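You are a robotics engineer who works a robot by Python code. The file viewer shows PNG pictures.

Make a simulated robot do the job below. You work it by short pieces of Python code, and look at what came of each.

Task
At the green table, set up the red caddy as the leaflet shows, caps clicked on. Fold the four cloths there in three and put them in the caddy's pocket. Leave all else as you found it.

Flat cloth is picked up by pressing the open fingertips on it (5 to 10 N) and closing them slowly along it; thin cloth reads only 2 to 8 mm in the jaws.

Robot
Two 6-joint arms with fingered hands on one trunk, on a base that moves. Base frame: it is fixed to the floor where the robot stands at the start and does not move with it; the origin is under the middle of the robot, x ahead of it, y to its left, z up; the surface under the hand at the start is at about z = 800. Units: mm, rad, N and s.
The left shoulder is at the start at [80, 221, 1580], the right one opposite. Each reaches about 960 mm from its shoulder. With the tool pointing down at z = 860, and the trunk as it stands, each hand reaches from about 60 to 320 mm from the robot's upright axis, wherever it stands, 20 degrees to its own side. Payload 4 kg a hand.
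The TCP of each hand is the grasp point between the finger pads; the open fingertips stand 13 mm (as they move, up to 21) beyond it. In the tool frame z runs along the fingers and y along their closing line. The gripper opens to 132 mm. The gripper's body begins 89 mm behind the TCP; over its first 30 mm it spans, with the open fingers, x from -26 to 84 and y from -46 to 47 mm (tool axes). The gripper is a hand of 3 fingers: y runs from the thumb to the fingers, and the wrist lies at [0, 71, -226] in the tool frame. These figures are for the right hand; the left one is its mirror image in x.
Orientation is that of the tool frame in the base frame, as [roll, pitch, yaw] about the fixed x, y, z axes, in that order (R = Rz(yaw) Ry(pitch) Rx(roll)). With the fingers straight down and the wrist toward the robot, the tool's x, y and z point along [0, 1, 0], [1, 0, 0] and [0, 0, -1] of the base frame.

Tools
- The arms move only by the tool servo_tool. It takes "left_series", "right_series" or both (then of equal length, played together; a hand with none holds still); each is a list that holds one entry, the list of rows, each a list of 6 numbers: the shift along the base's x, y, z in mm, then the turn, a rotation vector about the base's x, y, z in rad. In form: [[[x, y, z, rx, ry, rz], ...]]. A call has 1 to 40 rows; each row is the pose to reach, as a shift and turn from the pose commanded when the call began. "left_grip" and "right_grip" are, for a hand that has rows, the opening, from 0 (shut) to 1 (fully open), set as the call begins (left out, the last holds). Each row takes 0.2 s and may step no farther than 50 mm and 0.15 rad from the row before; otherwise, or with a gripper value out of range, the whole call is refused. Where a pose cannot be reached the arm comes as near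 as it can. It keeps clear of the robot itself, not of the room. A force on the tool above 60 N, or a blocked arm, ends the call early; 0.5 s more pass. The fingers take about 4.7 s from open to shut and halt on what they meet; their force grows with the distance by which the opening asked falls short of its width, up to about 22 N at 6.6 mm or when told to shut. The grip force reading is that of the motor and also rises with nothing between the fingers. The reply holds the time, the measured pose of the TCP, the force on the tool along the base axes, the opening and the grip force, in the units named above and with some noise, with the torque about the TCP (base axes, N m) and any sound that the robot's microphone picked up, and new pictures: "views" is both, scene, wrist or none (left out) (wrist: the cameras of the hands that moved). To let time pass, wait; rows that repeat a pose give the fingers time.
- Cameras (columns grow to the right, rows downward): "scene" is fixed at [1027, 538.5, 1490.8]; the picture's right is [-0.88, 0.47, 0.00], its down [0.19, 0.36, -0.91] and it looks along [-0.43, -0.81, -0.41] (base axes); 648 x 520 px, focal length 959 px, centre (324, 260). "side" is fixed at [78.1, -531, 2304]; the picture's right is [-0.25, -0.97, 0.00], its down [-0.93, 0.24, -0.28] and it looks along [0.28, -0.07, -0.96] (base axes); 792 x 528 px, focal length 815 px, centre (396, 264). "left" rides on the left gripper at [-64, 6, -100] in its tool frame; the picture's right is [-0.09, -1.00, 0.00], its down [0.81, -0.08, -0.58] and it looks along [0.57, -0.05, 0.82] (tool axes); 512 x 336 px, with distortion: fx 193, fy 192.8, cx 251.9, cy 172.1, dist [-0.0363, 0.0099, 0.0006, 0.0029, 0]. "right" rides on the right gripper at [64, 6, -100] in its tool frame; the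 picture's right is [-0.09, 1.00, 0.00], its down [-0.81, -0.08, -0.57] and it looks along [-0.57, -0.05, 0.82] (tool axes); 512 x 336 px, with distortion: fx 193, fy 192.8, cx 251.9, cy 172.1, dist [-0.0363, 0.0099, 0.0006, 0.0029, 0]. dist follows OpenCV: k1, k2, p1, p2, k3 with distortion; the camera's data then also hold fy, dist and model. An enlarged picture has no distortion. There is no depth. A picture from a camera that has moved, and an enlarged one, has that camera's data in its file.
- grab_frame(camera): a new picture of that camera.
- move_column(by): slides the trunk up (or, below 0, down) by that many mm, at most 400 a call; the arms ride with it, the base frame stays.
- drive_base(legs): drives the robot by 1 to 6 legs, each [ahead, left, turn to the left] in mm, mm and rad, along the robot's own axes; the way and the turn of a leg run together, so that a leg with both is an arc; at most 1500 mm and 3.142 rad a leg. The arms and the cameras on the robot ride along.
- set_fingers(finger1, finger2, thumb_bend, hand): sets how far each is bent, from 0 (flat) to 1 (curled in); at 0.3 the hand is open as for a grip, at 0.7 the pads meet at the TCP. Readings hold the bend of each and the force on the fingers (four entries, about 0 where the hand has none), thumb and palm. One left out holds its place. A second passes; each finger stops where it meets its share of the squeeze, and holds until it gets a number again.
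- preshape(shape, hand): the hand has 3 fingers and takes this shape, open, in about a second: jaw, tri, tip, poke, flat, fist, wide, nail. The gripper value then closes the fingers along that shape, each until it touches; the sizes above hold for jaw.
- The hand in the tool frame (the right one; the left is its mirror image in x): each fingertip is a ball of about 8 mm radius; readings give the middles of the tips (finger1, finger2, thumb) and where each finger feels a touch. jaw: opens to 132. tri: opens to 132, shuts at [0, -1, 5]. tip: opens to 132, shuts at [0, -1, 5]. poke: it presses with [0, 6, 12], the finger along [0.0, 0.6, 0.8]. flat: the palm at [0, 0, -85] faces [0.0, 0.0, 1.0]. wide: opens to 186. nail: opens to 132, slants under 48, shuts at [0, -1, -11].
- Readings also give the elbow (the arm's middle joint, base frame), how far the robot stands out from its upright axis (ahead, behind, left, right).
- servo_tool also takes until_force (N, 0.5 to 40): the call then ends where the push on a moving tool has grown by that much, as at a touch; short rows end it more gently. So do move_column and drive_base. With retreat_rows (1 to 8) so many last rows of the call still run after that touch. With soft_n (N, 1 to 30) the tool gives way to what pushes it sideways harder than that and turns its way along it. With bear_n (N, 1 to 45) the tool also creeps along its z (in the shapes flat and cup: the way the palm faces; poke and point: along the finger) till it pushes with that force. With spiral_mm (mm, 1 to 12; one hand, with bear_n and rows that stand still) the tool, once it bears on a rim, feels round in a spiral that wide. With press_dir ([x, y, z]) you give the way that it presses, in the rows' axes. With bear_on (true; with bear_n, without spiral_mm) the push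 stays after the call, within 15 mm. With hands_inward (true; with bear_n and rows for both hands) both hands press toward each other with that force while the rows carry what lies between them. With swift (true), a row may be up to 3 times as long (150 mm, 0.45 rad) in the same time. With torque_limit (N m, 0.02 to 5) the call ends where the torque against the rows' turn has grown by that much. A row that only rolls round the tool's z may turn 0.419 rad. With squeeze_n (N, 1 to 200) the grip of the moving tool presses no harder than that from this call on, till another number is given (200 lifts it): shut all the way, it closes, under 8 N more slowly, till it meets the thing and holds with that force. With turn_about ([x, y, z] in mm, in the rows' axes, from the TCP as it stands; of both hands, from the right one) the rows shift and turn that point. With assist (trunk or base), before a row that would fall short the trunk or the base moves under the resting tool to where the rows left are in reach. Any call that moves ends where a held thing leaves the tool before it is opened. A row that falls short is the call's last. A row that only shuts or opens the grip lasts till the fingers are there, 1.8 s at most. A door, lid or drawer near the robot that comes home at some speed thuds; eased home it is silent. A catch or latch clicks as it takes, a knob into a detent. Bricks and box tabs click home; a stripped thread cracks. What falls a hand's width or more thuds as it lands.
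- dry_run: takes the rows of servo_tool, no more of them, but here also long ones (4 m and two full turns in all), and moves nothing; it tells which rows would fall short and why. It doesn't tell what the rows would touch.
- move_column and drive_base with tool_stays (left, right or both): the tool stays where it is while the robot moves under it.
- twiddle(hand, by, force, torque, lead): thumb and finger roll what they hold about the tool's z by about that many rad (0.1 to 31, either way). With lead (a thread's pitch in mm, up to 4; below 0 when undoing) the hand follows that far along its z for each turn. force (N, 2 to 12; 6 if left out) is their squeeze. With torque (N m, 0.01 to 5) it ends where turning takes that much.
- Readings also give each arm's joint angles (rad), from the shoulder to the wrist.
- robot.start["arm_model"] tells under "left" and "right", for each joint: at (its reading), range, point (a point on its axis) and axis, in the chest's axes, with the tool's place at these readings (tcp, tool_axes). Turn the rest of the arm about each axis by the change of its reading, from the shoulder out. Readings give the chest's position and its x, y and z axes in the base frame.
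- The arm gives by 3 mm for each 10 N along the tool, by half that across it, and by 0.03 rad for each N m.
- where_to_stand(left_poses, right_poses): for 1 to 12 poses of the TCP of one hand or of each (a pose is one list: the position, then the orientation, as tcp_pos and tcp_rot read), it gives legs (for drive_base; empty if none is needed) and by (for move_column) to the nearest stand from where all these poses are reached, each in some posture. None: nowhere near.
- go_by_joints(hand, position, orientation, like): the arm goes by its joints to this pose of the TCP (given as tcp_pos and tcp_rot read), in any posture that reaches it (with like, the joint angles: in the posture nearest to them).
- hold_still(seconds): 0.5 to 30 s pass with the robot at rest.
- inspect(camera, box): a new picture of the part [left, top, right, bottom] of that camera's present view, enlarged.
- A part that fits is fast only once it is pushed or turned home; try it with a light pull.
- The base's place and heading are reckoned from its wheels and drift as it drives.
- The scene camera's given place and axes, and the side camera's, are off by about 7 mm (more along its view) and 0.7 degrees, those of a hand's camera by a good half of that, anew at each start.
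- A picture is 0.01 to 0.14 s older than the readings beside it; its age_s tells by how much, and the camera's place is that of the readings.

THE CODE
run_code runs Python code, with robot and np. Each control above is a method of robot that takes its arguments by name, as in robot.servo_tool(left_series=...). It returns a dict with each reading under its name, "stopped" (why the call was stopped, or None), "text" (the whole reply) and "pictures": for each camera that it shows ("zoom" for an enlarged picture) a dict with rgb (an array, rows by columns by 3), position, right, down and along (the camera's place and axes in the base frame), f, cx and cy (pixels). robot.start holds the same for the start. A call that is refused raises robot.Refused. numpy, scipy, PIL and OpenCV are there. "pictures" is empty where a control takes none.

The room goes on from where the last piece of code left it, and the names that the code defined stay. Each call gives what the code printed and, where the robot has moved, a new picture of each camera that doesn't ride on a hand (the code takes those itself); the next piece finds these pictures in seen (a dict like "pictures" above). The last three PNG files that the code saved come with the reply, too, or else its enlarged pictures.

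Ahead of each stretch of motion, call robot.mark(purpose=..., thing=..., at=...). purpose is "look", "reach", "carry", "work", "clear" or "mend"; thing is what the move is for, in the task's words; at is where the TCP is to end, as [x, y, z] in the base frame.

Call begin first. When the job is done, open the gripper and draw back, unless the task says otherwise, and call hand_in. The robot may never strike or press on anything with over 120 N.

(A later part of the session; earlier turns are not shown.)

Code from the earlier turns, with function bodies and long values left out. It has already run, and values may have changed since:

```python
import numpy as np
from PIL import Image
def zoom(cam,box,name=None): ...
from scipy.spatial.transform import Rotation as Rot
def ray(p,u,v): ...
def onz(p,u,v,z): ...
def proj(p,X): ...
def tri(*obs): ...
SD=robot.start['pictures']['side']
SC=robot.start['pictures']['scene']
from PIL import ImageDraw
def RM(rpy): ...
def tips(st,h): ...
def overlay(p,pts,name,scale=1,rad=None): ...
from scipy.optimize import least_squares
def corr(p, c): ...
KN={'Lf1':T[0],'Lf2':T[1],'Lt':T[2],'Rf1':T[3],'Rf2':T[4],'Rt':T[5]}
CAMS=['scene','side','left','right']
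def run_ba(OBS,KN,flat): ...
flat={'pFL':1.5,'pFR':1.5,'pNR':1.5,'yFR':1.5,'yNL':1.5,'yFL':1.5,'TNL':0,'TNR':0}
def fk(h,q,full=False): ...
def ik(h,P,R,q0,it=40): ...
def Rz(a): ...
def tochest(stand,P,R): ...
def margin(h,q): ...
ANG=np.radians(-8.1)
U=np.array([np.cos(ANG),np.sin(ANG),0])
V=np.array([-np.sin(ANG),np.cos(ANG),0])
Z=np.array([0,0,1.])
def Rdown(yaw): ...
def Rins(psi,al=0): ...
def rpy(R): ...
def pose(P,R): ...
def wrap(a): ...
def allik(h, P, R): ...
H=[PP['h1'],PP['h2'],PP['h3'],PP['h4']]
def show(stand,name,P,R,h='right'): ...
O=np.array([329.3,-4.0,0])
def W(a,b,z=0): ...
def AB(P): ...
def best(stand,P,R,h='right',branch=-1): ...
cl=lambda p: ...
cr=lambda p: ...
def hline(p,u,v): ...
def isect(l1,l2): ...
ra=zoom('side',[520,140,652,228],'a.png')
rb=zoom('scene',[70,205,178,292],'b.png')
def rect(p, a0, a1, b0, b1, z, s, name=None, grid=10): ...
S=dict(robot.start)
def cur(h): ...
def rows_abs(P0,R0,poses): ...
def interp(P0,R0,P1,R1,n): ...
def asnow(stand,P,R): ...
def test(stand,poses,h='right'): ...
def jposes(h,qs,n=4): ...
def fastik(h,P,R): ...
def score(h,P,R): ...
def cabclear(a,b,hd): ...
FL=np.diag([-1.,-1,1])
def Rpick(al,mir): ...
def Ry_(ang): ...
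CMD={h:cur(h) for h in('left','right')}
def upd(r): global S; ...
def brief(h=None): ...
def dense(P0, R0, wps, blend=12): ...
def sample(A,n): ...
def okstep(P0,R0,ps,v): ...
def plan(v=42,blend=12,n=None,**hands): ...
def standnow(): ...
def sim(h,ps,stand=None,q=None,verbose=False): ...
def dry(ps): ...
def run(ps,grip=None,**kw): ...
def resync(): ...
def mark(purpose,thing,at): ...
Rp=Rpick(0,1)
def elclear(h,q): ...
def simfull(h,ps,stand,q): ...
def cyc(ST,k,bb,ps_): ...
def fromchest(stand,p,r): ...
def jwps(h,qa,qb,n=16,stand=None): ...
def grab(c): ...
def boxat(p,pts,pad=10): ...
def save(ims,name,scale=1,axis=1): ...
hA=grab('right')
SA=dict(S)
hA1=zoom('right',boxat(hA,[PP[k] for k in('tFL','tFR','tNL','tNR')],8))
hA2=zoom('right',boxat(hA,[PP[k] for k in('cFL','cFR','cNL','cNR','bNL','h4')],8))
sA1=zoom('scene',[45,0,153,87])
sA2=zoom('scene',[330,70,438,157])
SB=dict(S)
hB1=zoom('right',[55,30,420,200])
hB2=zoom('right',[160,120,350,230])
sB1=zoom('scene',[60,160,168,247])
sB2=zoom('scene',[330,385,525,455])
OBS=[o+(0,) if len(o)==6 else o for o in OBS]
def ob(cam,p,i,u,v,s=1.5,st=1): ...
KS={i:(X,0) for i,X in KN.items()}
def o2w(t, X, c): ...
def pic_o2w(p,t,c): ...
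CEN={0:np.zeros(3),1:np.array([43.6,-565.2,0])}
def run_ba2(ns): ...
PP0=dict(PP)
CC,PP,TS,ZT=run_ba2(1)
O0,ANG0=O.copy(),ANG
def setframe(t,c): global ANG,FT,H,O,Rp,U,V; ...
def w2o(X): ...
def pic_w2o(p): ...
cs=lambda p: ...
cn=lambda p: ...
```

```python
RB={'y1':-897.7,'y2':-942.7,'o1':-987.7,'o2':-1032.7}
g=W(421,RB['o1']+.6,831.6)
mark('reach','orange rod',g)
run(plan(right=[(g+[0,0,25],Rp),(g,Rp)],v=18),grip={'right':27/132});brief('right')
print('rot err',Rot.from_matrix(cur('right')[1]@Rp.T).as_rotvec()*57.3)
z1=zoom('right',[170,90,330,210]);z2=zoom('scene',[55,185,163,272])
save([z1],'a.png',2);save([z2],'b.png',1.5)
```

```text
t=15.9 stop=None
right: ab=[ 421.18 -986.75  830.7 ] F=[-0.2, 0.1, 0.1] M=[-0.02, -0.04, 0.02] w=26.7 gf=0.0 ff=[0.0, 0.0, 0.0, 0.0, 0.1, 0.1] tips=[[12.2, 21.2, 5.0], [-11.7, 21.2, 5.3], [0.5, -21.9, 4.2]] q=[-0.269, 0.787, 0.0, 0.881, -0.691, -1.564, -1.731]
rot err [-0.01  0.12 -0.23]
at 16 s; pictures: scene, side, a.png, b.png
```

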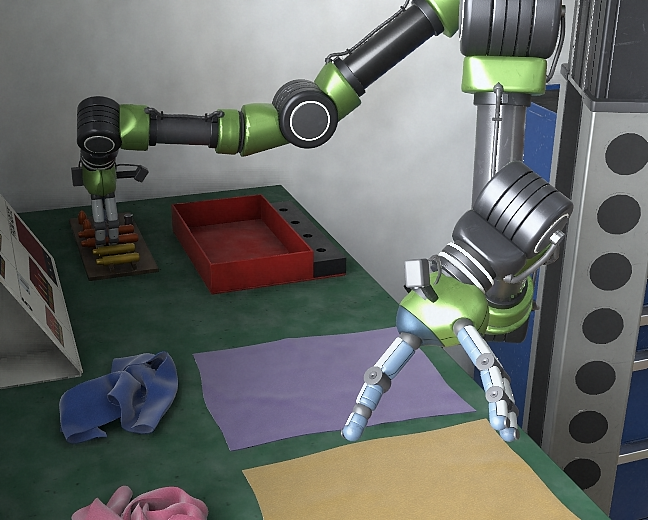

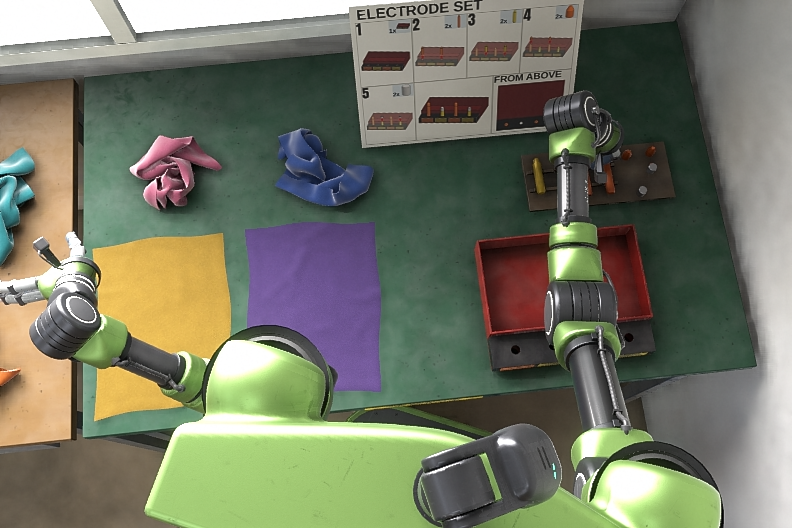

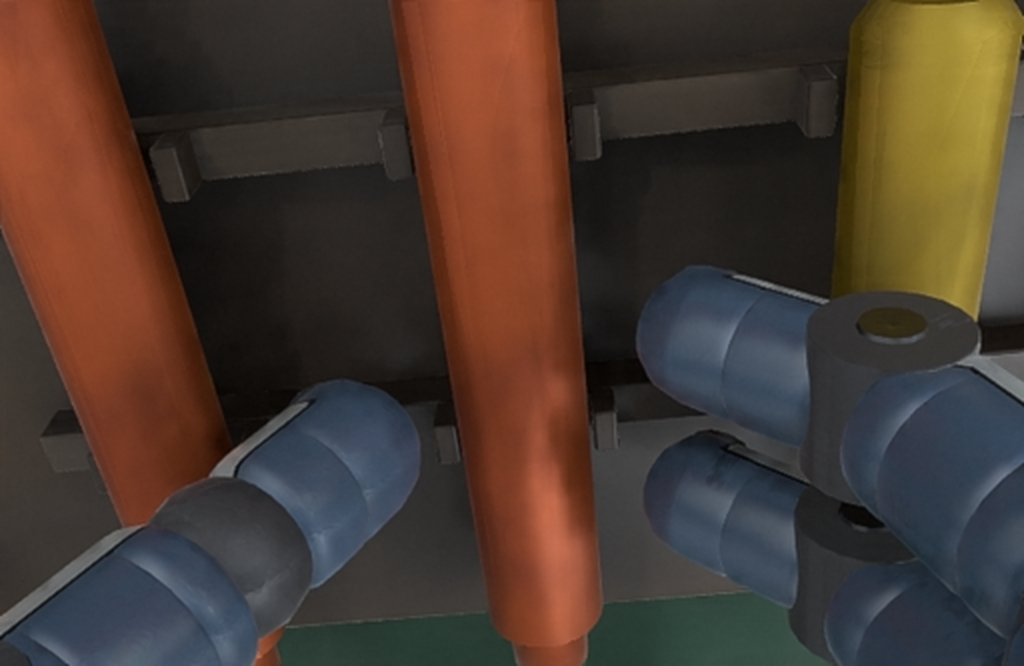

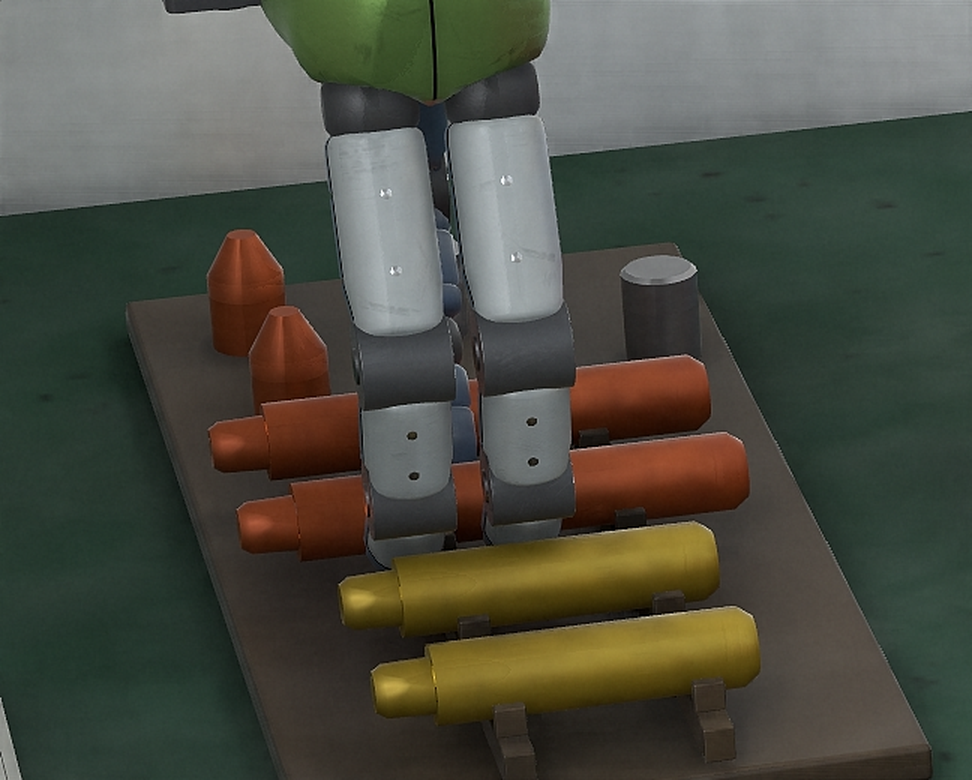

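```python
def hold(h,n=1,d=(0,0,0),**kw):
    P,R=CMD[h];return run({h:[(P+np.array(d,float),R)]*n},**kw)
mark('reach','orange rod',g)
hold('right',1,(0,0,.6),grip={'right':0});brief('right');print(S['text'])
z1=zoom('right',[170,90,330,210]);save([z1],'a.png',2)
```

```text
t=17.4 stop=None
right: ab=[ 421.25 -986.53  831.7 ] F=[-0.2, 0.1, 0.5] M=[0.0, -0.03, 0.02] w=12.2 gf=21.5 ff=[8.9, 9.4, 0.0, 0.0, 17.3, 0.0] tips=[[11.7, 11.3, 4.2], [-11.9, 11.1, 5.3], [-0.1, -13.2, 2.6]] q=[-0.269, 0.787, 0.0, 0.883, -0.691, -1.566, -1.733]
t: 17.4
left_tcp_pos: [591.4, -39.0, 1013.0]
left_tcp_rot: [2.604, 0.869, -2.949]
left_contact_force: [-0.9, -0.6, -0.3]
left_moment: [0.06, -0.13, 0.03]
left_gripper_width: 131.9
left_gripper_force: 0.1
left_shape: jaw
left_bend: [0.3, 0.3, 0.3]
left_finger forces: [0.0, 0.0, 0.0, 0.0, 0.0, 0.0]
left_fingertips: [[-12.2, 73.4, 4.6], [12.5, 74.1, 5.0], [0.2, -75.1, 4.0]]
left_joint angles: [1.517, 0.152, 0.0, 2.253, 0.716, -1.758, 1.098]
left_elbow: [281.0, -339.0, 934.9]
right_tcp_pos: [603.7, -1038.1, 831.7]
right_tcp_rot: [3.142, -0.002, 2.993]
right_contact_force: [-0.2, 0.1, 0.5]
right_moment: [0.0, -0.03, 0.02]
right_gripper_width: 12.2
right_gripper_force: 21.5
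right_shape: jaw
right_bend: [0.68, 0.69, 0.65]
right_finger forces: [8.9, 9.4, 0.0, 0.0, 17.3, 0.0]
right_fingertips: [[11.7, 11.3, 4.2], [-11.9, 11.1, 5.3], [-0.1, -13.2, 2.6]]
right_touch: [[10.7, 5.3, 6.0], [-11.0, 6.0, 6.0], [-0.1, -8.3, 4.9]]
right_joint angles: [-0.269, 0.787, 0.0, 0.883, -0.691, -1.566, -1.733]
right_elbow: [281.0, -875.0, 1062.0]
right joints allow a turn about the tool's z of: [0.524, -1.222]
trunk travel left (down, up): [-553.0, 287.0]
robot x, y, heading: [43.6, -565.1, -0.541]
stands out: [760.0, 290.0, 780.0, 310.0]
chest position: [48.7, -564.5, 1300.1]
chest axes: [[0.8555, -0.5178, -0.0021], [0.5178, 0.8555, -0.0013], [0.0025, 0.0001, 1.0]]
at 17 s; pictures: scene, side, a.png
```

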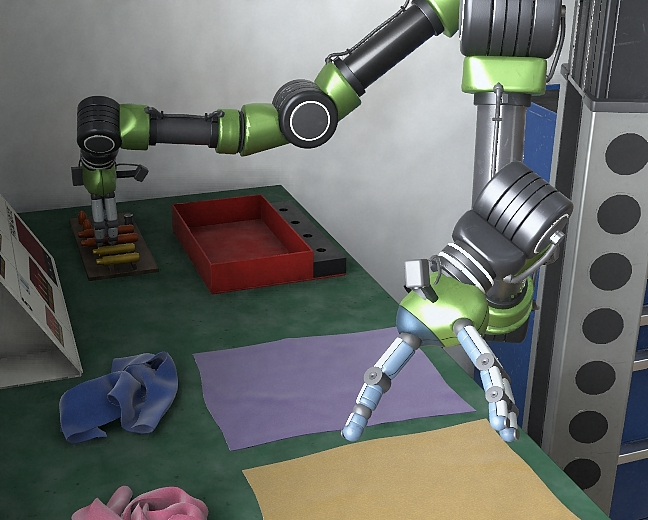

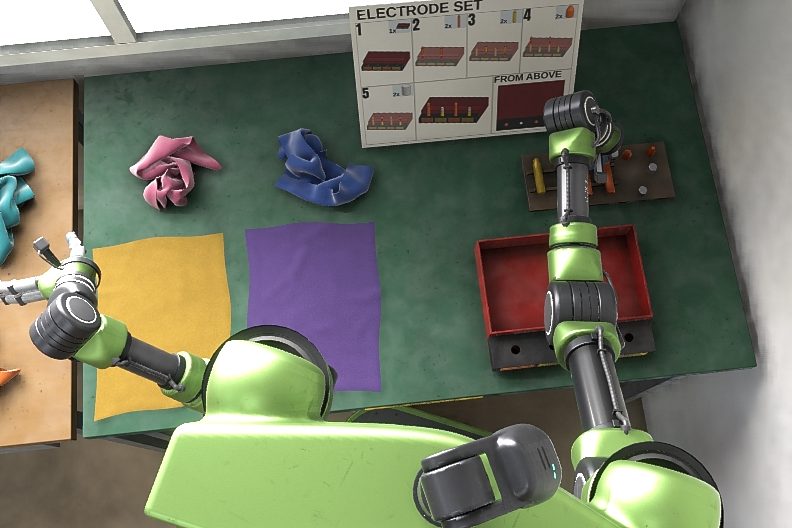

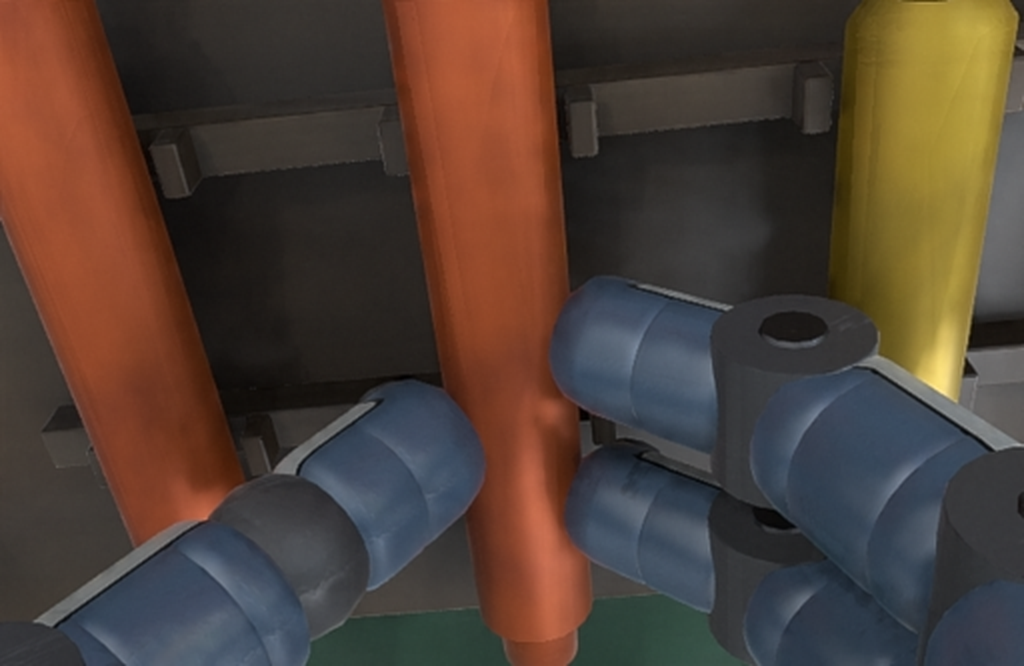

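```python
mark('carry','orange rod',H[0]+[0,0,85])
run(plan(right=[(g+[0,0,40],Rp)],v=16));brief('right');print(S['right_touch'])
z1b=zoom('right',[170,90,330,210]);z2=zoom('scene',[55,170,163,257])
save([z1b],'a.png',2);save([z2],'b.png',1.5)
```

```text
t=18.5 stop=None
right: ab=[ 421.22 -987.04  870.6 ] F=[-0.2, 0.0, -1.7] M=[0.0, -0.05, 0.0] w=12.2 gf=22.3 ff=[8.5, 9.4, 0.1, 0.0, 17.3, 0.0] tips=[[11.7, 11.3, 4.2], [-11.9, 11.1, 5.3], [-0.1, -13.2, 2.6]] q=[-0.267, 0.792, 0.0, 0.988, -0.693, -1.648, -1.803]
[[11.7, 6.1, 6.3], [-11.8, 5.5, 6.0], [0.0, -9.1, 5.0]]
at 18 s; pictures: scene, side, a.png, b.png
```

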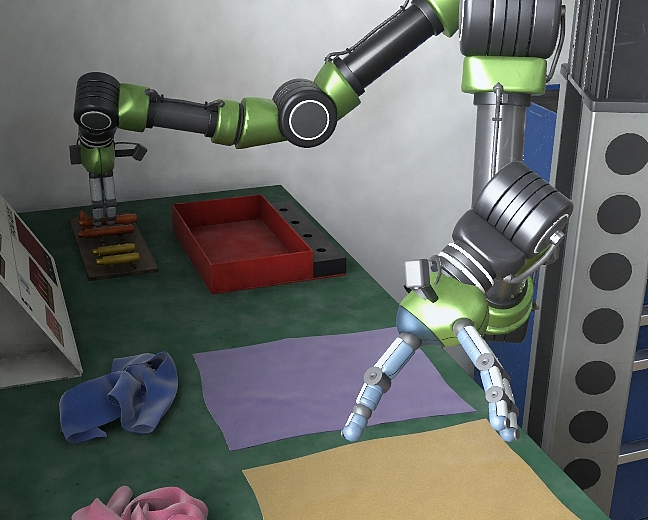

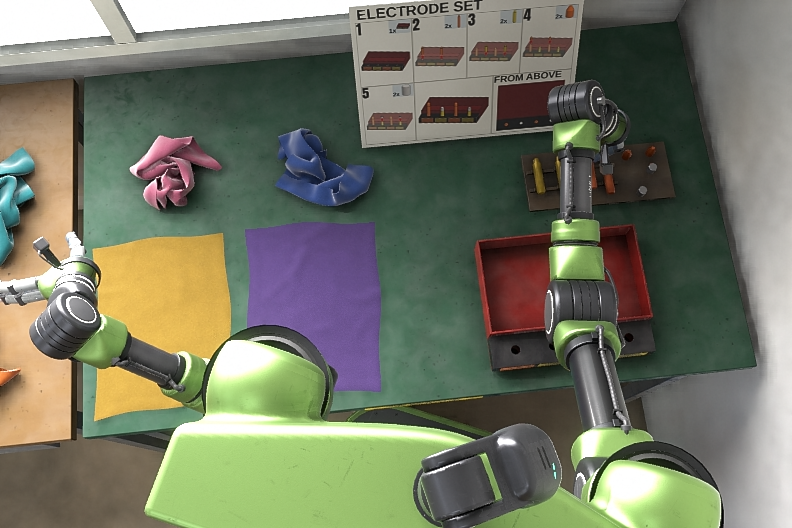

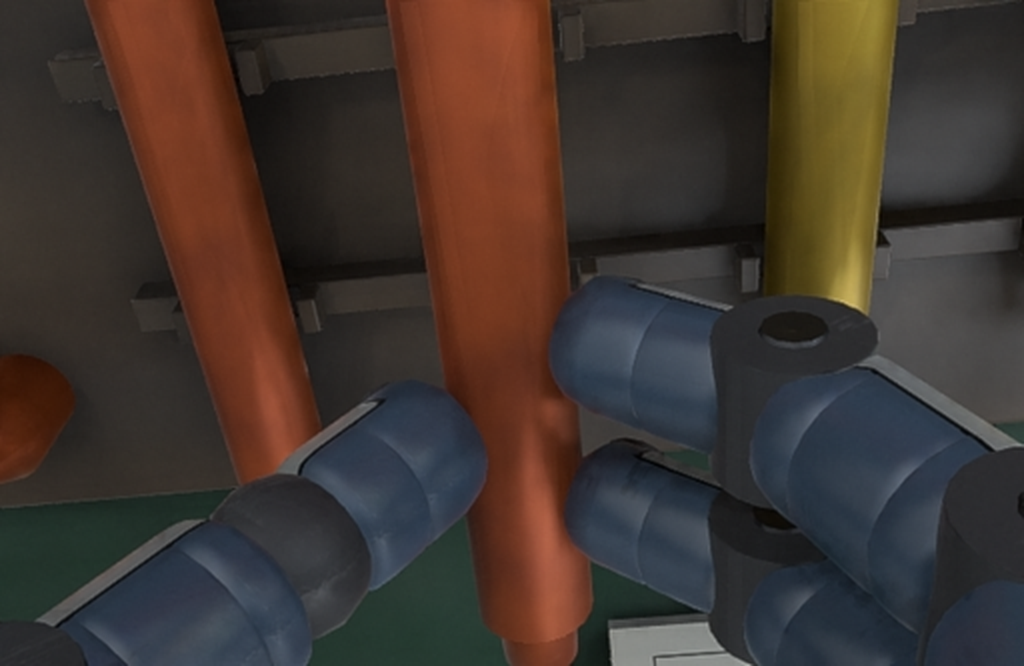

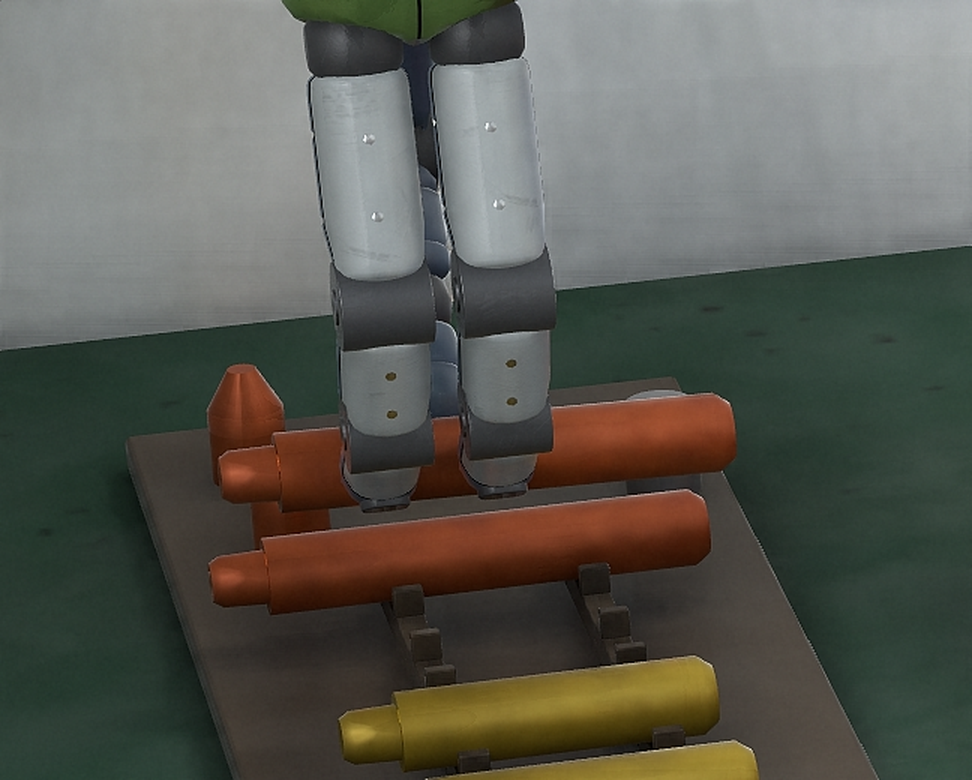

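```python
def Rmid(psi,beta): return Rins(ANG+np.radians(psi),np.pi/2-np.radians(beta))@FL
def rodpose(psi,rb,rd,target):
    R=Rmid(psi,90);d=R@rd/np.linalg.norm(rd);ax=np.cross(d,-Z);R=Rot.from_rotvec(ax).as_matrix()@R
    return np.array(target)-R@rb,R
def lowest(ps,rb):
    pts=np.array([[84,y,z] for y in(-10,22) for z in(-89,-119)]+[list(rb+[0,0,8]),list(rb-[0,0,8])])
    for P,R in ps: print(AB(P).round(),[tuple(int(x) for x in AB(P+R@p)[[0,2]]) for p in pts[[0,1,4,5]]])
rb_=np.array([60,-1,8.2]);rd_=np.array([1,0,0.])
def carry_wps(k,psi,rb,rd,hov=12):
    a0,b0,_=AB(CMD['right'][0]);ha,hb,_=AB(H[k]);Pe,Re=rodpose(psi,rb,rd,H[k]+[0,0,hov]);zc_=855+rb[0]+22
    f=lambda t:b0+(hb-b0)*t
    return [(W(340,f(.25),zc_-22),Rmid(psi*.25,20)),(W(170,f(.72),zc_+5),Rmid(psi*.72,66)),(np.r_[Pe[:2],zc_],Re),(Pe,Re)]
ps=plan(right=carry_wps(0,4,rb_,rd_),v=34,blend=14)
print(len(ps['right']),sim('right',ps['right']),dry(ps));lowest(ps['right'],rb_)
```

```text
17 {'worst': (np.float64(0.13), 10, array([-0.59, -0.48,  0.  ,  2.43, -0.94, -1.14, -0.95])), 'err': np.float64(0.0), 'jump': np.float64(0.29), 'q': array([-1.5 , -0.76,  0.  ,  2.16, -1.54, -1.73,  0.18])} every row is in reach
right fingertips at the last pose, as now bent (base frame): [[283.0, -791.0, 894.0], [283.0, -791.0, 918.0], [279.0, -816.0, 906.0]]
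[ 411. -981.  877.] [(323, 962), (321, 992), (351, 858), (351, 874)]
[ 389. -969.  889.] [(293, 965), (289, 995), (331, 864), (329, 880)]
[ 364. -954.  902.] [(261, 968), (253, 997), (309, 871), (306, 887)]
[ 340. -941.  914.] [(230, 968), (219, 996), (288, 877), (283, 892)]
[ 317. -928.  919.] [(202, 961), (188, 988), (270, 877), (262, 891)]
[ 294. -917.  922.] [(175, 952), (159, 977), (251, 876), (243, 889)]
[ 271. -905.  926.] [(150, 942), (131, 966), (234, 875), (224, 888)]
[ 248. -893.  930.] [(126, 933), (105, 954), (217, 875), (205, 887)]
[ 226. -882.  933.] [(104, 923), (80, 942), (200, 876), (187, 886)]
[ 203. -870.  937.] [(83, 914), (57, 930), (183, 877), (170, 886)]
[ 180. -858.  940.] [(63, 905), (36, 918), (167, 879), (153, 886)]
[ 155. -845.  941.] [(42, 893), (14, 904), (148, 879), (133, 884)]
[ 128. -832.  940.] [(21, 880), (-7, 888), (128, 877), (113, 881)]
[ 101. -819.  939.] [(1, 868), (-28, 872), (107, 877), (92, 879)]
[  75. -806.  936.] [(-17, 856), (-47, 857), (88, 875), (72, 876)]
[  64. -801.  919.] [(-24, 835), (-54, 835), (80, 859), (64, 859)]
[  63. -800.  906.] [(-24, 822), (-54, 822), (79, 846), (63, 846)]
at 18 s; pictures: scene, side
```

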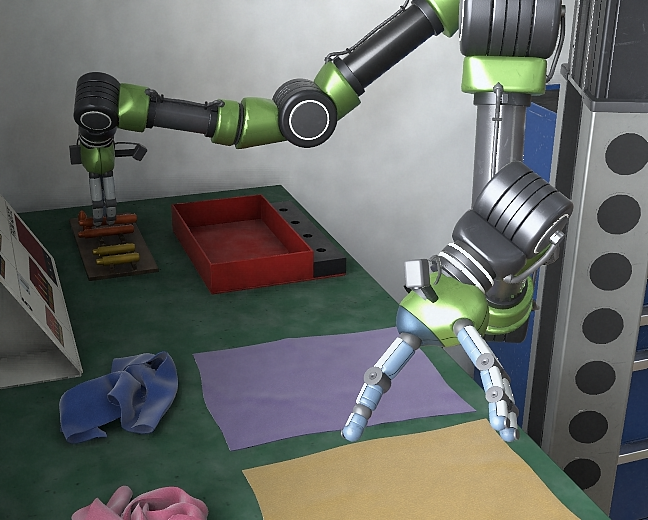

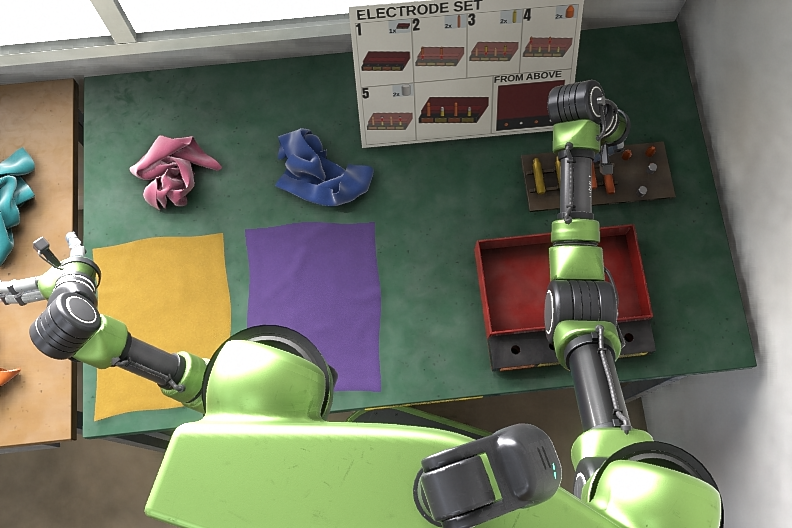

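```python
ps=plan(right=carry_wps(0,4,rb_,rd_),v=30,blend=14)
mark('carry','orange rod',ps['right'][-1][0])
run(ps);brief('right')
def holeviews(k,top=110):
    pts=[H[k]+[0,0,top],H[k]+[0,0,-15],H[k]+30*U,H[k]-30*U]
    a=zoom('scene',boxat(cn(SC),pts,8));b=zoom('side',boxat(cs(SD),pts,14));c=zoom('right',[130,0,400,230])
    P,R=cur('right');th=np.linspace(0,2*np.pi,24)
    out=[]
    for p,q in ((a,cn(a)),(b,cs(b)),(c,cr(c))):
        im=Image.fromarray(p['rgb']);d=ImageDraw.Draw(im)
        for X in [H[k]+8.5*(np.cos(t)*U+np.sin(t)*V) for t in th]: u,v=proj(q,X);d.point([u,v],fill='cyan')
        e1=np.cross(rd_,[0,0,1]);e1/=np.linalg.norm(e1);e2=np.cross(rd_,e1)
        for s in (3,RL):
            for X in [P+R@(rb_-s*rd_+8*(np.cos(t)*e1+np.sin(t)*e2)) for t in th]: u,v=proj(q,X);d.point([u,v],fill='lime')
        out.append(np.array(im))
    save([out[0]],'a.png',1.6);save([out[1]],'b.png',1.4);save([out[2]],'c.png',2)
    return a,b,c
RL=91
va,vb,vc=holeviews(0)
```

```text
t=23.4 stop=None
right: ab=[  63.44 -800.05  905.8 ] F=[-0.2, -1.8, -1.6] M=[-0.05, -0.1, 0.34] w=12.2 gf=22.0 ff=[9.4, 9.0, 0.0, 0.1, 18.3, 0.0] tips=[[11.7, 11.3, 4.2], [-11.9, 11.1, 5.3], [-0.1, -13.2, 2.6]] q=[-1.497, -0.766, 0.0, 2.162, -1.541, -1.719, 0.176]
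at 23 s; pictures: scene, side, a.png, b.png, c.png
```

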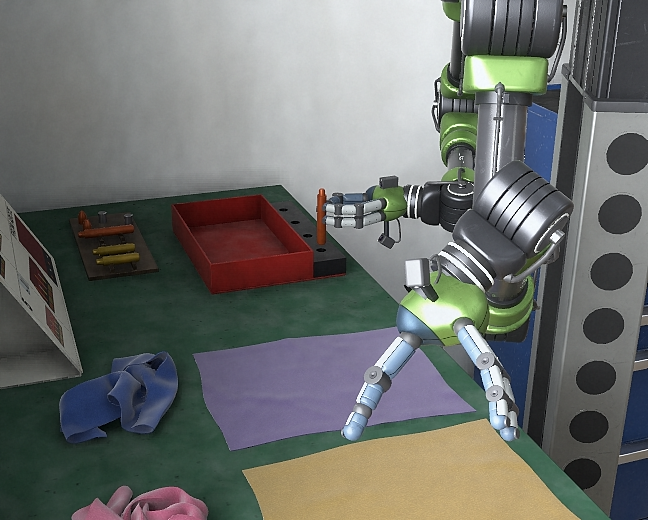

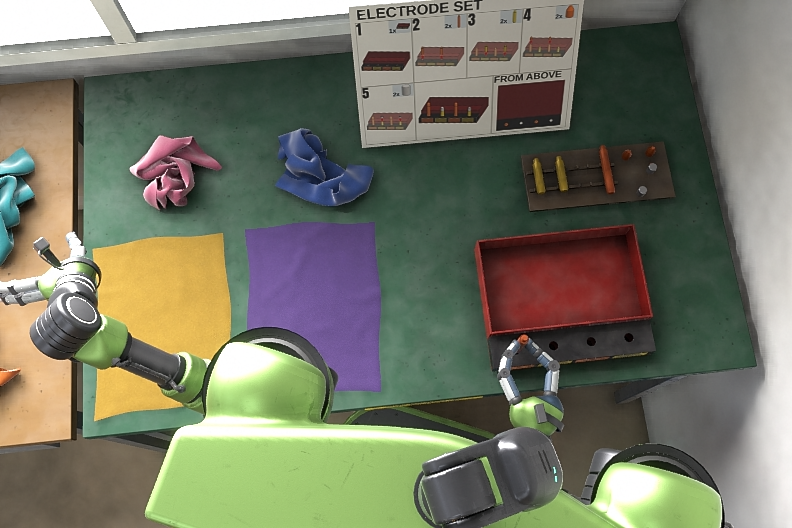

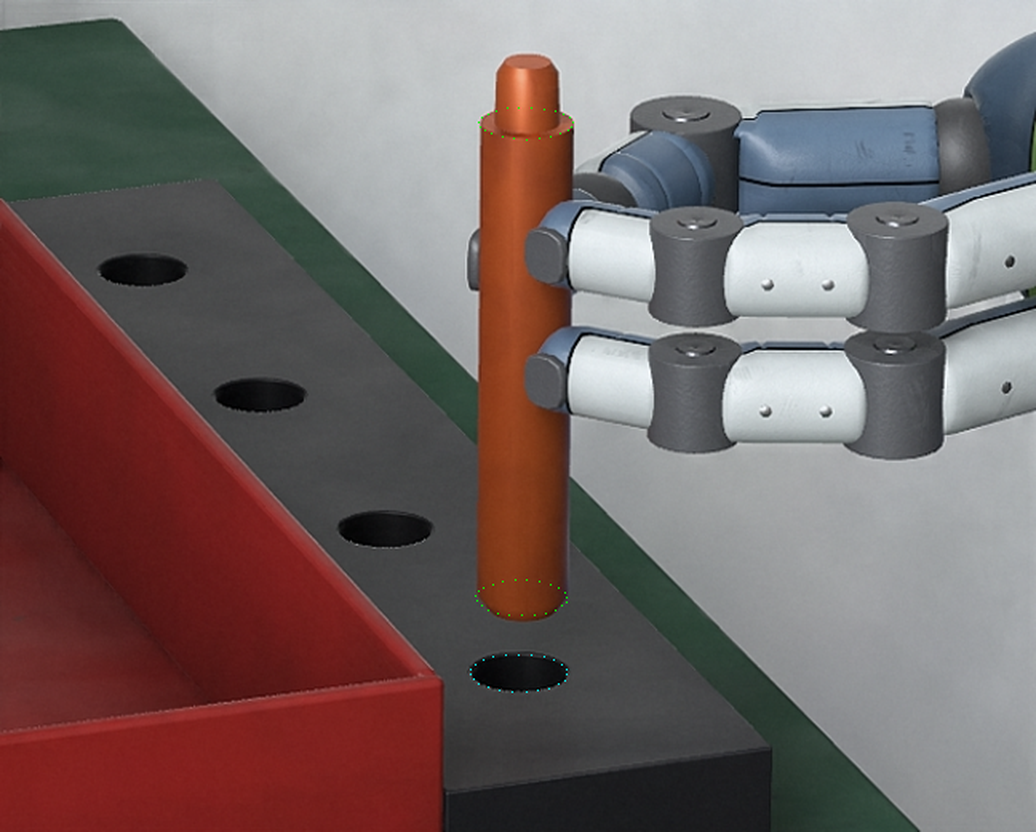

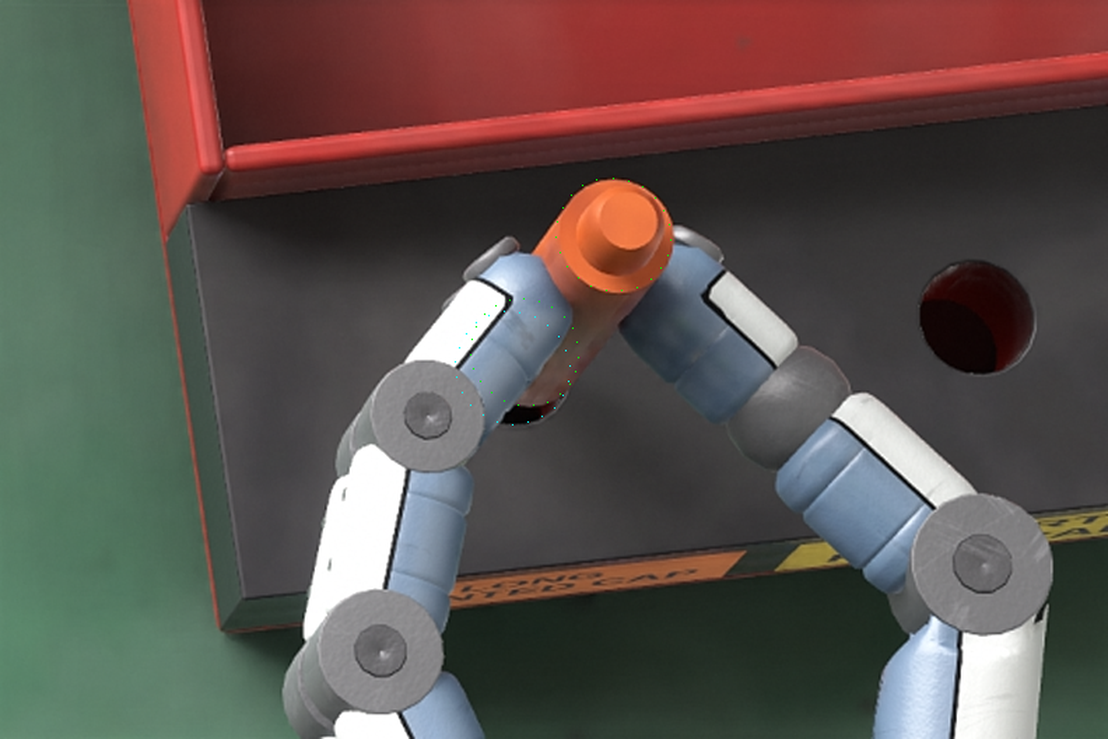

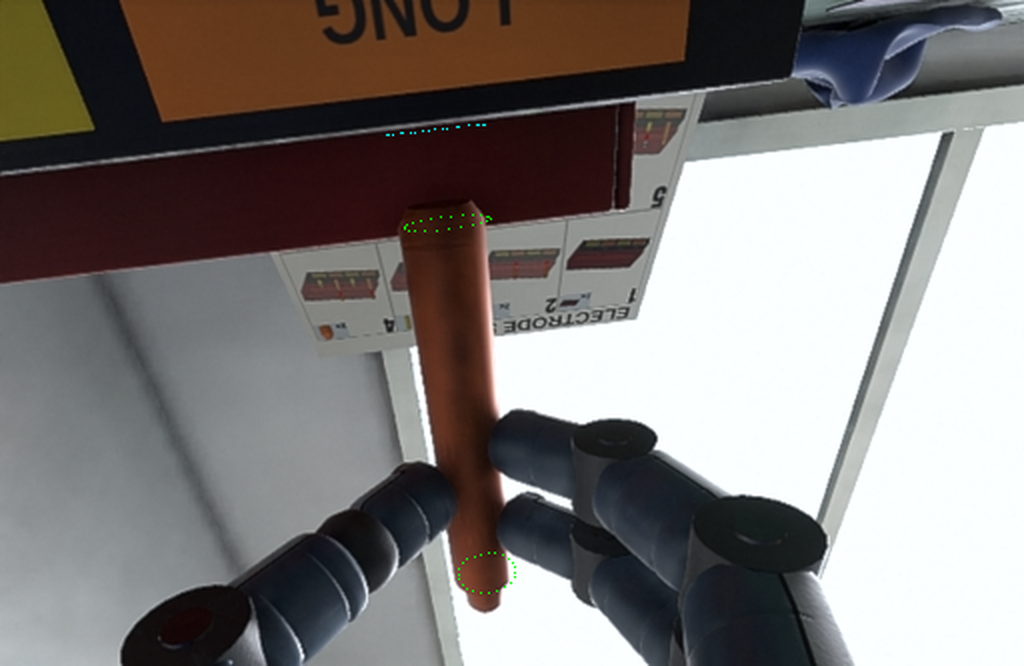

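```python
P,R=CMD['right'];F0=np.array(S['right_contact_force'])
mark('carry','orange rod',P+[0,0,-42])
pp=[(P+0.3*V+[0,0,-d],R) for d in np.arange(4,45.1,4)]
run({'right':pp},until_force=7);brief('right')
```

```text
t=26.0 stop=None
right: ab=[  63.84 -799.39  863.5 ] F=[-0.9, -2.1, 4.0] M=[-0.07, -0.09, 0.34] w=12.2 gf=22.0 ff=[9.3, 9.2, 0.0, 0.0, 19.0, 0.0] tips=[[12.1, 10.4, 4.2], [-11.9, 11.1, 5.3], [-0.1, -13.2, 2.6]] q=[-1.496, -0.724, 0.0, 2.016, -1.529, -1.716, 0.283]
at 26 s; pictures: scene, side
```

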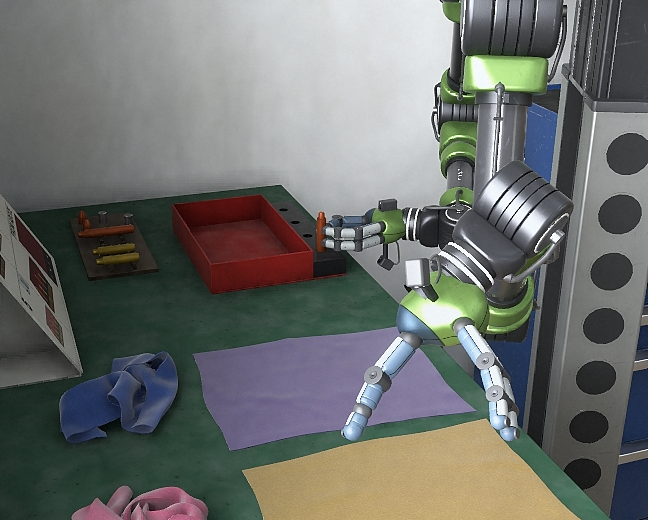

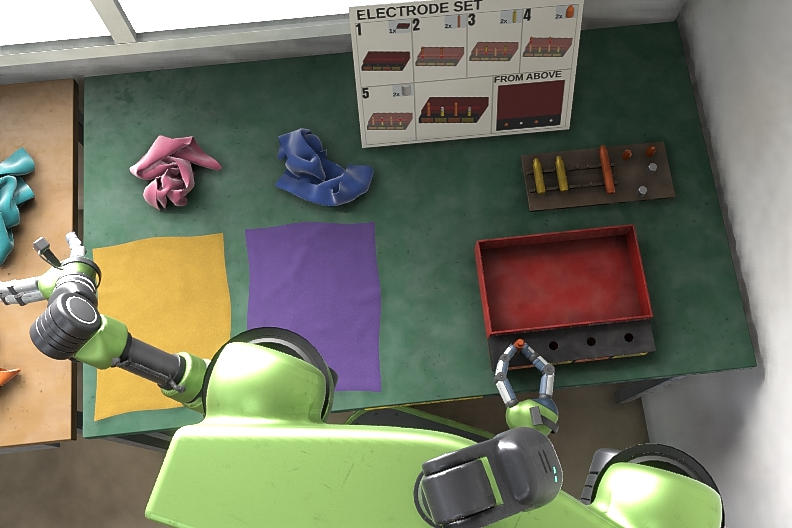

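```python
def handsph(h,w,extra=None):
    s=[(68,6,-102,24),(48,8,-118,15),(0,0,-112,47),(0,15,-137,45),(-42,0,-120,26),(0,38,-175,44),(0,71,-226,62)]
    t=w/2+8;k=(t-8)/66
    fp=[(25,-85),(43+k*14,-45),(t+17*(1-k)+0*k,-15),(t,5)];tp=[(-25,-92),(-(52+k*14),-38),(-(t+20*(1-k)),-16),(-t,4)]
    for xs,pl in (((12,-12),fp),((0,),tp)):
        for x in xs:
            for j,((y0,z0),(y1,z1)) in enumerate(zip(pl[:-1],pl[1:])):
                for u in (0,.33,.66): s.append((x,y0+(y1-y0)*u,z0+(z1-z0)*u,11.5 if j<2 or u==0 else 9))
            s.append((x,*pl[-1],8.5))
    s=np.array(s+list(extra or []),float)
    if h=='left': s[:,0]*=-1
    return s
BOX={'table':(0,730,-1248,0,760,800),'block':(46,100,-1055,-754,800,835),'wN':(99,104,-1055,-754,800,855.5),'wF':(277,282,-1055,-754,800,855.5),'wL':(99,282,-759,-754,800,855.5),'wR':(99,282,-1055,-1050,800,855.5),'wall':(-2000,2000,-1400,-1270,0,3000),'cab':(-1300,-535,-1270,-790,0,985),'tray':(346,466,-1162,-873,800,807.5)}
CYL={}
def clear(h,ps,w,extra=None,skip=()):
    s=handsph(h,w,extra);out={}
    for i,(P,R) in enumerate(ps):
        X=P+s[:,:3]@R.T-O;A=np.c_[X@U,X@V,X[:,2]]
        for n,b in BOX.items():
            if n in skip: continue
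            d=np.linalg.norm(np.maximum(np.maximum(np.array(b[0::2])-A,A-np.array(b[1::2])),0),axis=1)-s[:,3]
            if d.min()<out.get(n,(1e9,))[0]: out[n]=(int(d.min()),i,int(d.argmin()))
        for n,(a,b,zt_,r) in CYL.items():
            if n in skip: continue
            d=np.hypot(np.maximum(np.hypot(A[:,0]-a,A[:,1]-b)-r,0),np.maximum(A[:,2]-zt_,0))-s[:,3]
            if d.min()<out.get(n,(1e9,))[0]: out[n]=(int(d.min()),i,int(d.argmin()))
        d=((517-A[:,0])*0.82+(A[:,2]-800)*0.57-s[:,3]);m=(A[:,1]>-985-s[:,3])&(A[:,1]<-560+s[:,3])&(A[:,2]<1100+s[:,3])
        if m.any() and d[m].min()<out.get('leaflet',(1e9,))[0]: out['leaflet']=(int(d[m].min()),i,-1)
    return {k:v for k,v in out.items() if v[0]<30}
print('leaflet top',tri((cs(SD),349,7),(cn(SC),0,195)) , AB(onz(cs(SD),362,148,803)),AB(tri((cr(hA2),(995-768)/1.5,286/1.5),(cs(SD),570,129))[0]),AB(tri((cr(hA),421/1.5,380/1.5),(cs(SD),586,-9))[0]))
CYL['r1']=(*AB(H[0])[:2],907,8)
P,R=CMD['right'];g=W(421,RB['o2']+.6,831.6)
def back_wps(k,psi,bb,up=75):
    P,R=CMD['right'];hb=AB(H[k])[1];f=lambda t:hb+(bb-hb)*t;g=W(421,bb+.6,831.6)
    return [(np.r_[P[:2],935],R),(W(110,f(.35),955),Rmid(psi*.7,72)),(W(300,f(.8),925),Rmid(psi*.25,25)),(g+[0,0,35],Rp),(g,Rp)]
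ps=plan(right=back_wps(0,4,RB['o2']),v=36,blend=14)
print(len(ps['right']),sim('right',ps['right']),dry(ps));print(clear('right',ps['right'],27));print(np.array([AB(p) for p,_ in ps['right']]).round())
```

```text
leaflet top (array([ 858.7, -637.8, 1095.6]), [26.0, 26.0]) [ 516.23 -557.32  803.  ] [ 509.82 -977.88  813.5 ] [ 654.1  -978.39 1069.3 ]
19 {'worst': (np.float64(0.04), 6, array([-0.37, -0.61,  0.  ,  2.52, -0.81, -0.96, -1.07])), 'err': np.float64(0.0), 'jump': np.float64(0.39), 'q': array([-0.2 ,  0.83,  0.  ,  0.79, -0.68, -1.49, -1.76])} every row is in reach
right fingertips at the last pose, as now bent (base frame): [[587.0, -1070.0, 827.0], [611.0, -1074.0, 826.0], [595.0, -1097.0, 828.0]]
{'table': (15, 0, 0), 'block': (18, 0, 13), 'wN': (24, 0, 16), 'wL': (29, 0, 16), 'tray': (10, 18, 16), 'r1': (4, 0, 36)}
[[   63.  -800.   877.]
 [   64.  -800.   908.]
 [   68.  -808.   935.]
 [   83.  -835.   944.]
 [   99.  -863.   950.]
 [  119.  -886.   953.]
 [  144.  -900.   950.]
 [  169.  -914.   946.]
 [  194.  -928.   942.]
 [  219.  -942.   938.]
 [  244.  -956.   934.]
 [  269.  -970.   930.]
 [  295.  -983.   925.]
 [  323.  -995.   914.]
 [  353. -1006.   899.]
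 [  383. -1018.   885.]
 [  411. -1028.   869.]
 [  421. -1032.   845.]
 [  421. -1032.   832.]]
at 26 s; pictures: scene, side
```

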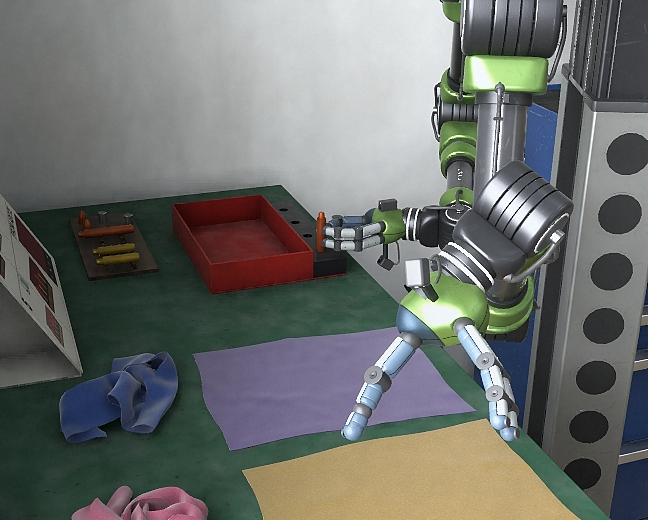

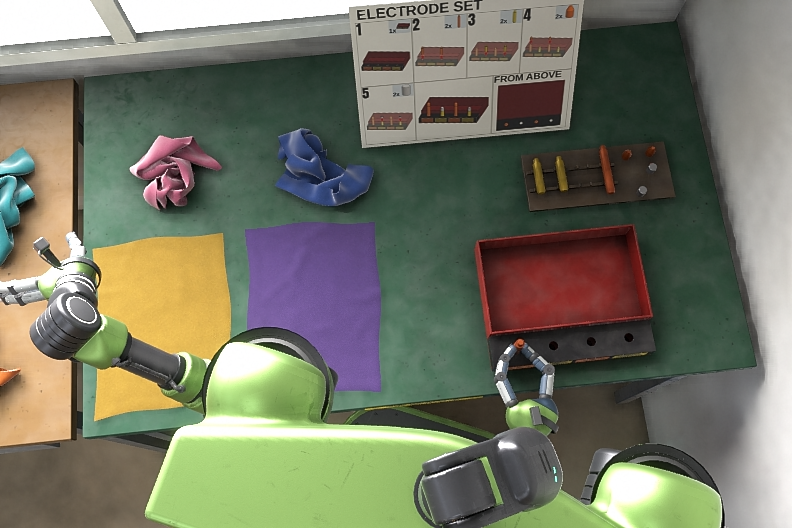

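```python
_clear=clear
def clear(h,ps,w,extra=None,skip=()):
    P0,R0=CMD[h];q=[]
    for P,R in ps: q+=interp(P0,R0,P,R,4);P0,R0=P,R
    return {k:(v[0],v[1]/4,v[2]) for k,v in _clear(h,q,w,extra,skip).items()}
CAP={k:AB(w2o(PP[k])) for k in('oc1','oc2','gc1','gc2')}
for k,c in CAP.items(): CYL[k]=(c[0],c[1],c[2],8.5)
def back_wps(k,psi,bb):
    P,R=CMD['right'];hb=AB(H[k])[1];f=lambda t:hb+(bb-hb)*t;g=W(421,bb+.6,831.3)
    return [(np.r_[P[:2],950],R),(W(120,f(.38),945),Rmid(psi*.7,71)),(W(300,f(.8),915),Rmid(psi*.25,25)),(g+[0,0,42],Rp),(g,Rp)]
ps=plan(right=back_wps(0,4,RB['o2']),v=32,blend=12)
s_=sim('right',ps['right']);c_=clear('right',ps['right'],28);print(len(ps['right']),s_,dry(ps),c_)
if s_['err']<.002 and min(v[0] for v in c_.values())>=3:
    mark('clear','orange rod',CMD['right'][0]+[0,0,2])
    hold('right',1,(0,0,2),grip={'right':28/132});brief('right')
    ps=plan(right=back_wps(0,4,RB['o2']),v=32,blend=12)
    mark('reach','orange rod',ps['right'][-1][0])
    run(ps);brief('right')
    z1=zoom('right',[170,90,330,210]);save([z1],'a.png',2)
```

```text
22 {'worst': (np.float64(0.08), 7, array([-0.36, -0.64,  0.  ,  2.49, -0.84, -0.9 , -1.  ])), 'err': np.float64(0.0), 'jump': np.float64(0.34), 'q': array([-0.2 ,  0.83,  0.  ,  0.79, -0.68, -1.49, -1.76])} every row is in reach
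right fingertips at the last pose, as now bent (base frame): [[587.0, -1070.0, 827.0], [611.0, -1074.0, 826.0], [595.0, -1097.0, 828.0]] {'table': (14, 0.0, 0), 'block': (7, 0.0, 13), 'wN': (23, 0.0, 36), 'wL': (28, 0.0, 16), 'tray': (10, 21.75, 16), 'r1': (4, 0.0, 36), 'oc1': (7, 21.75, 33)}
t=26.9 stop=None
right: ab=[  63.59 -799.73  863.9 ] F=[-0.4, -1.8, -0.6] M=[-0.07, -0.16, 0.34] w=25.2 gf=0.1 ff=[0.1, 0.0, 0.0, 0.0, 0.0, 0.1] tips=[[11.8, 18.3, 4.4], [-11.8, 18.1, 5.8], [0.4, -22.3, 3.1]] q=[-1.496, -0.728, 0.0, 2.021, -1.527, -1.716, 0.278]
t=32.5 stop=None
right: ab=[  421.42 -1031.48   830.4 ] F=[-0.2, 0.1, -0.2] M=[-0.01, -0.04, 0.02] w=28.4 gf=0.1 ff=[0.0, 0.0, 0.1, 0.0, 0.0, 0.0] tips=[[12.2, 21.8, 5.1], [-11.8, 22.4, 4.9], [0.0, -23.0, 4.3]] q=[-0.199, 0.819, 0.0, 0.822, -0.682, -1.496, -1.768]
at 32 s; pictures: scene, side, a.png
```

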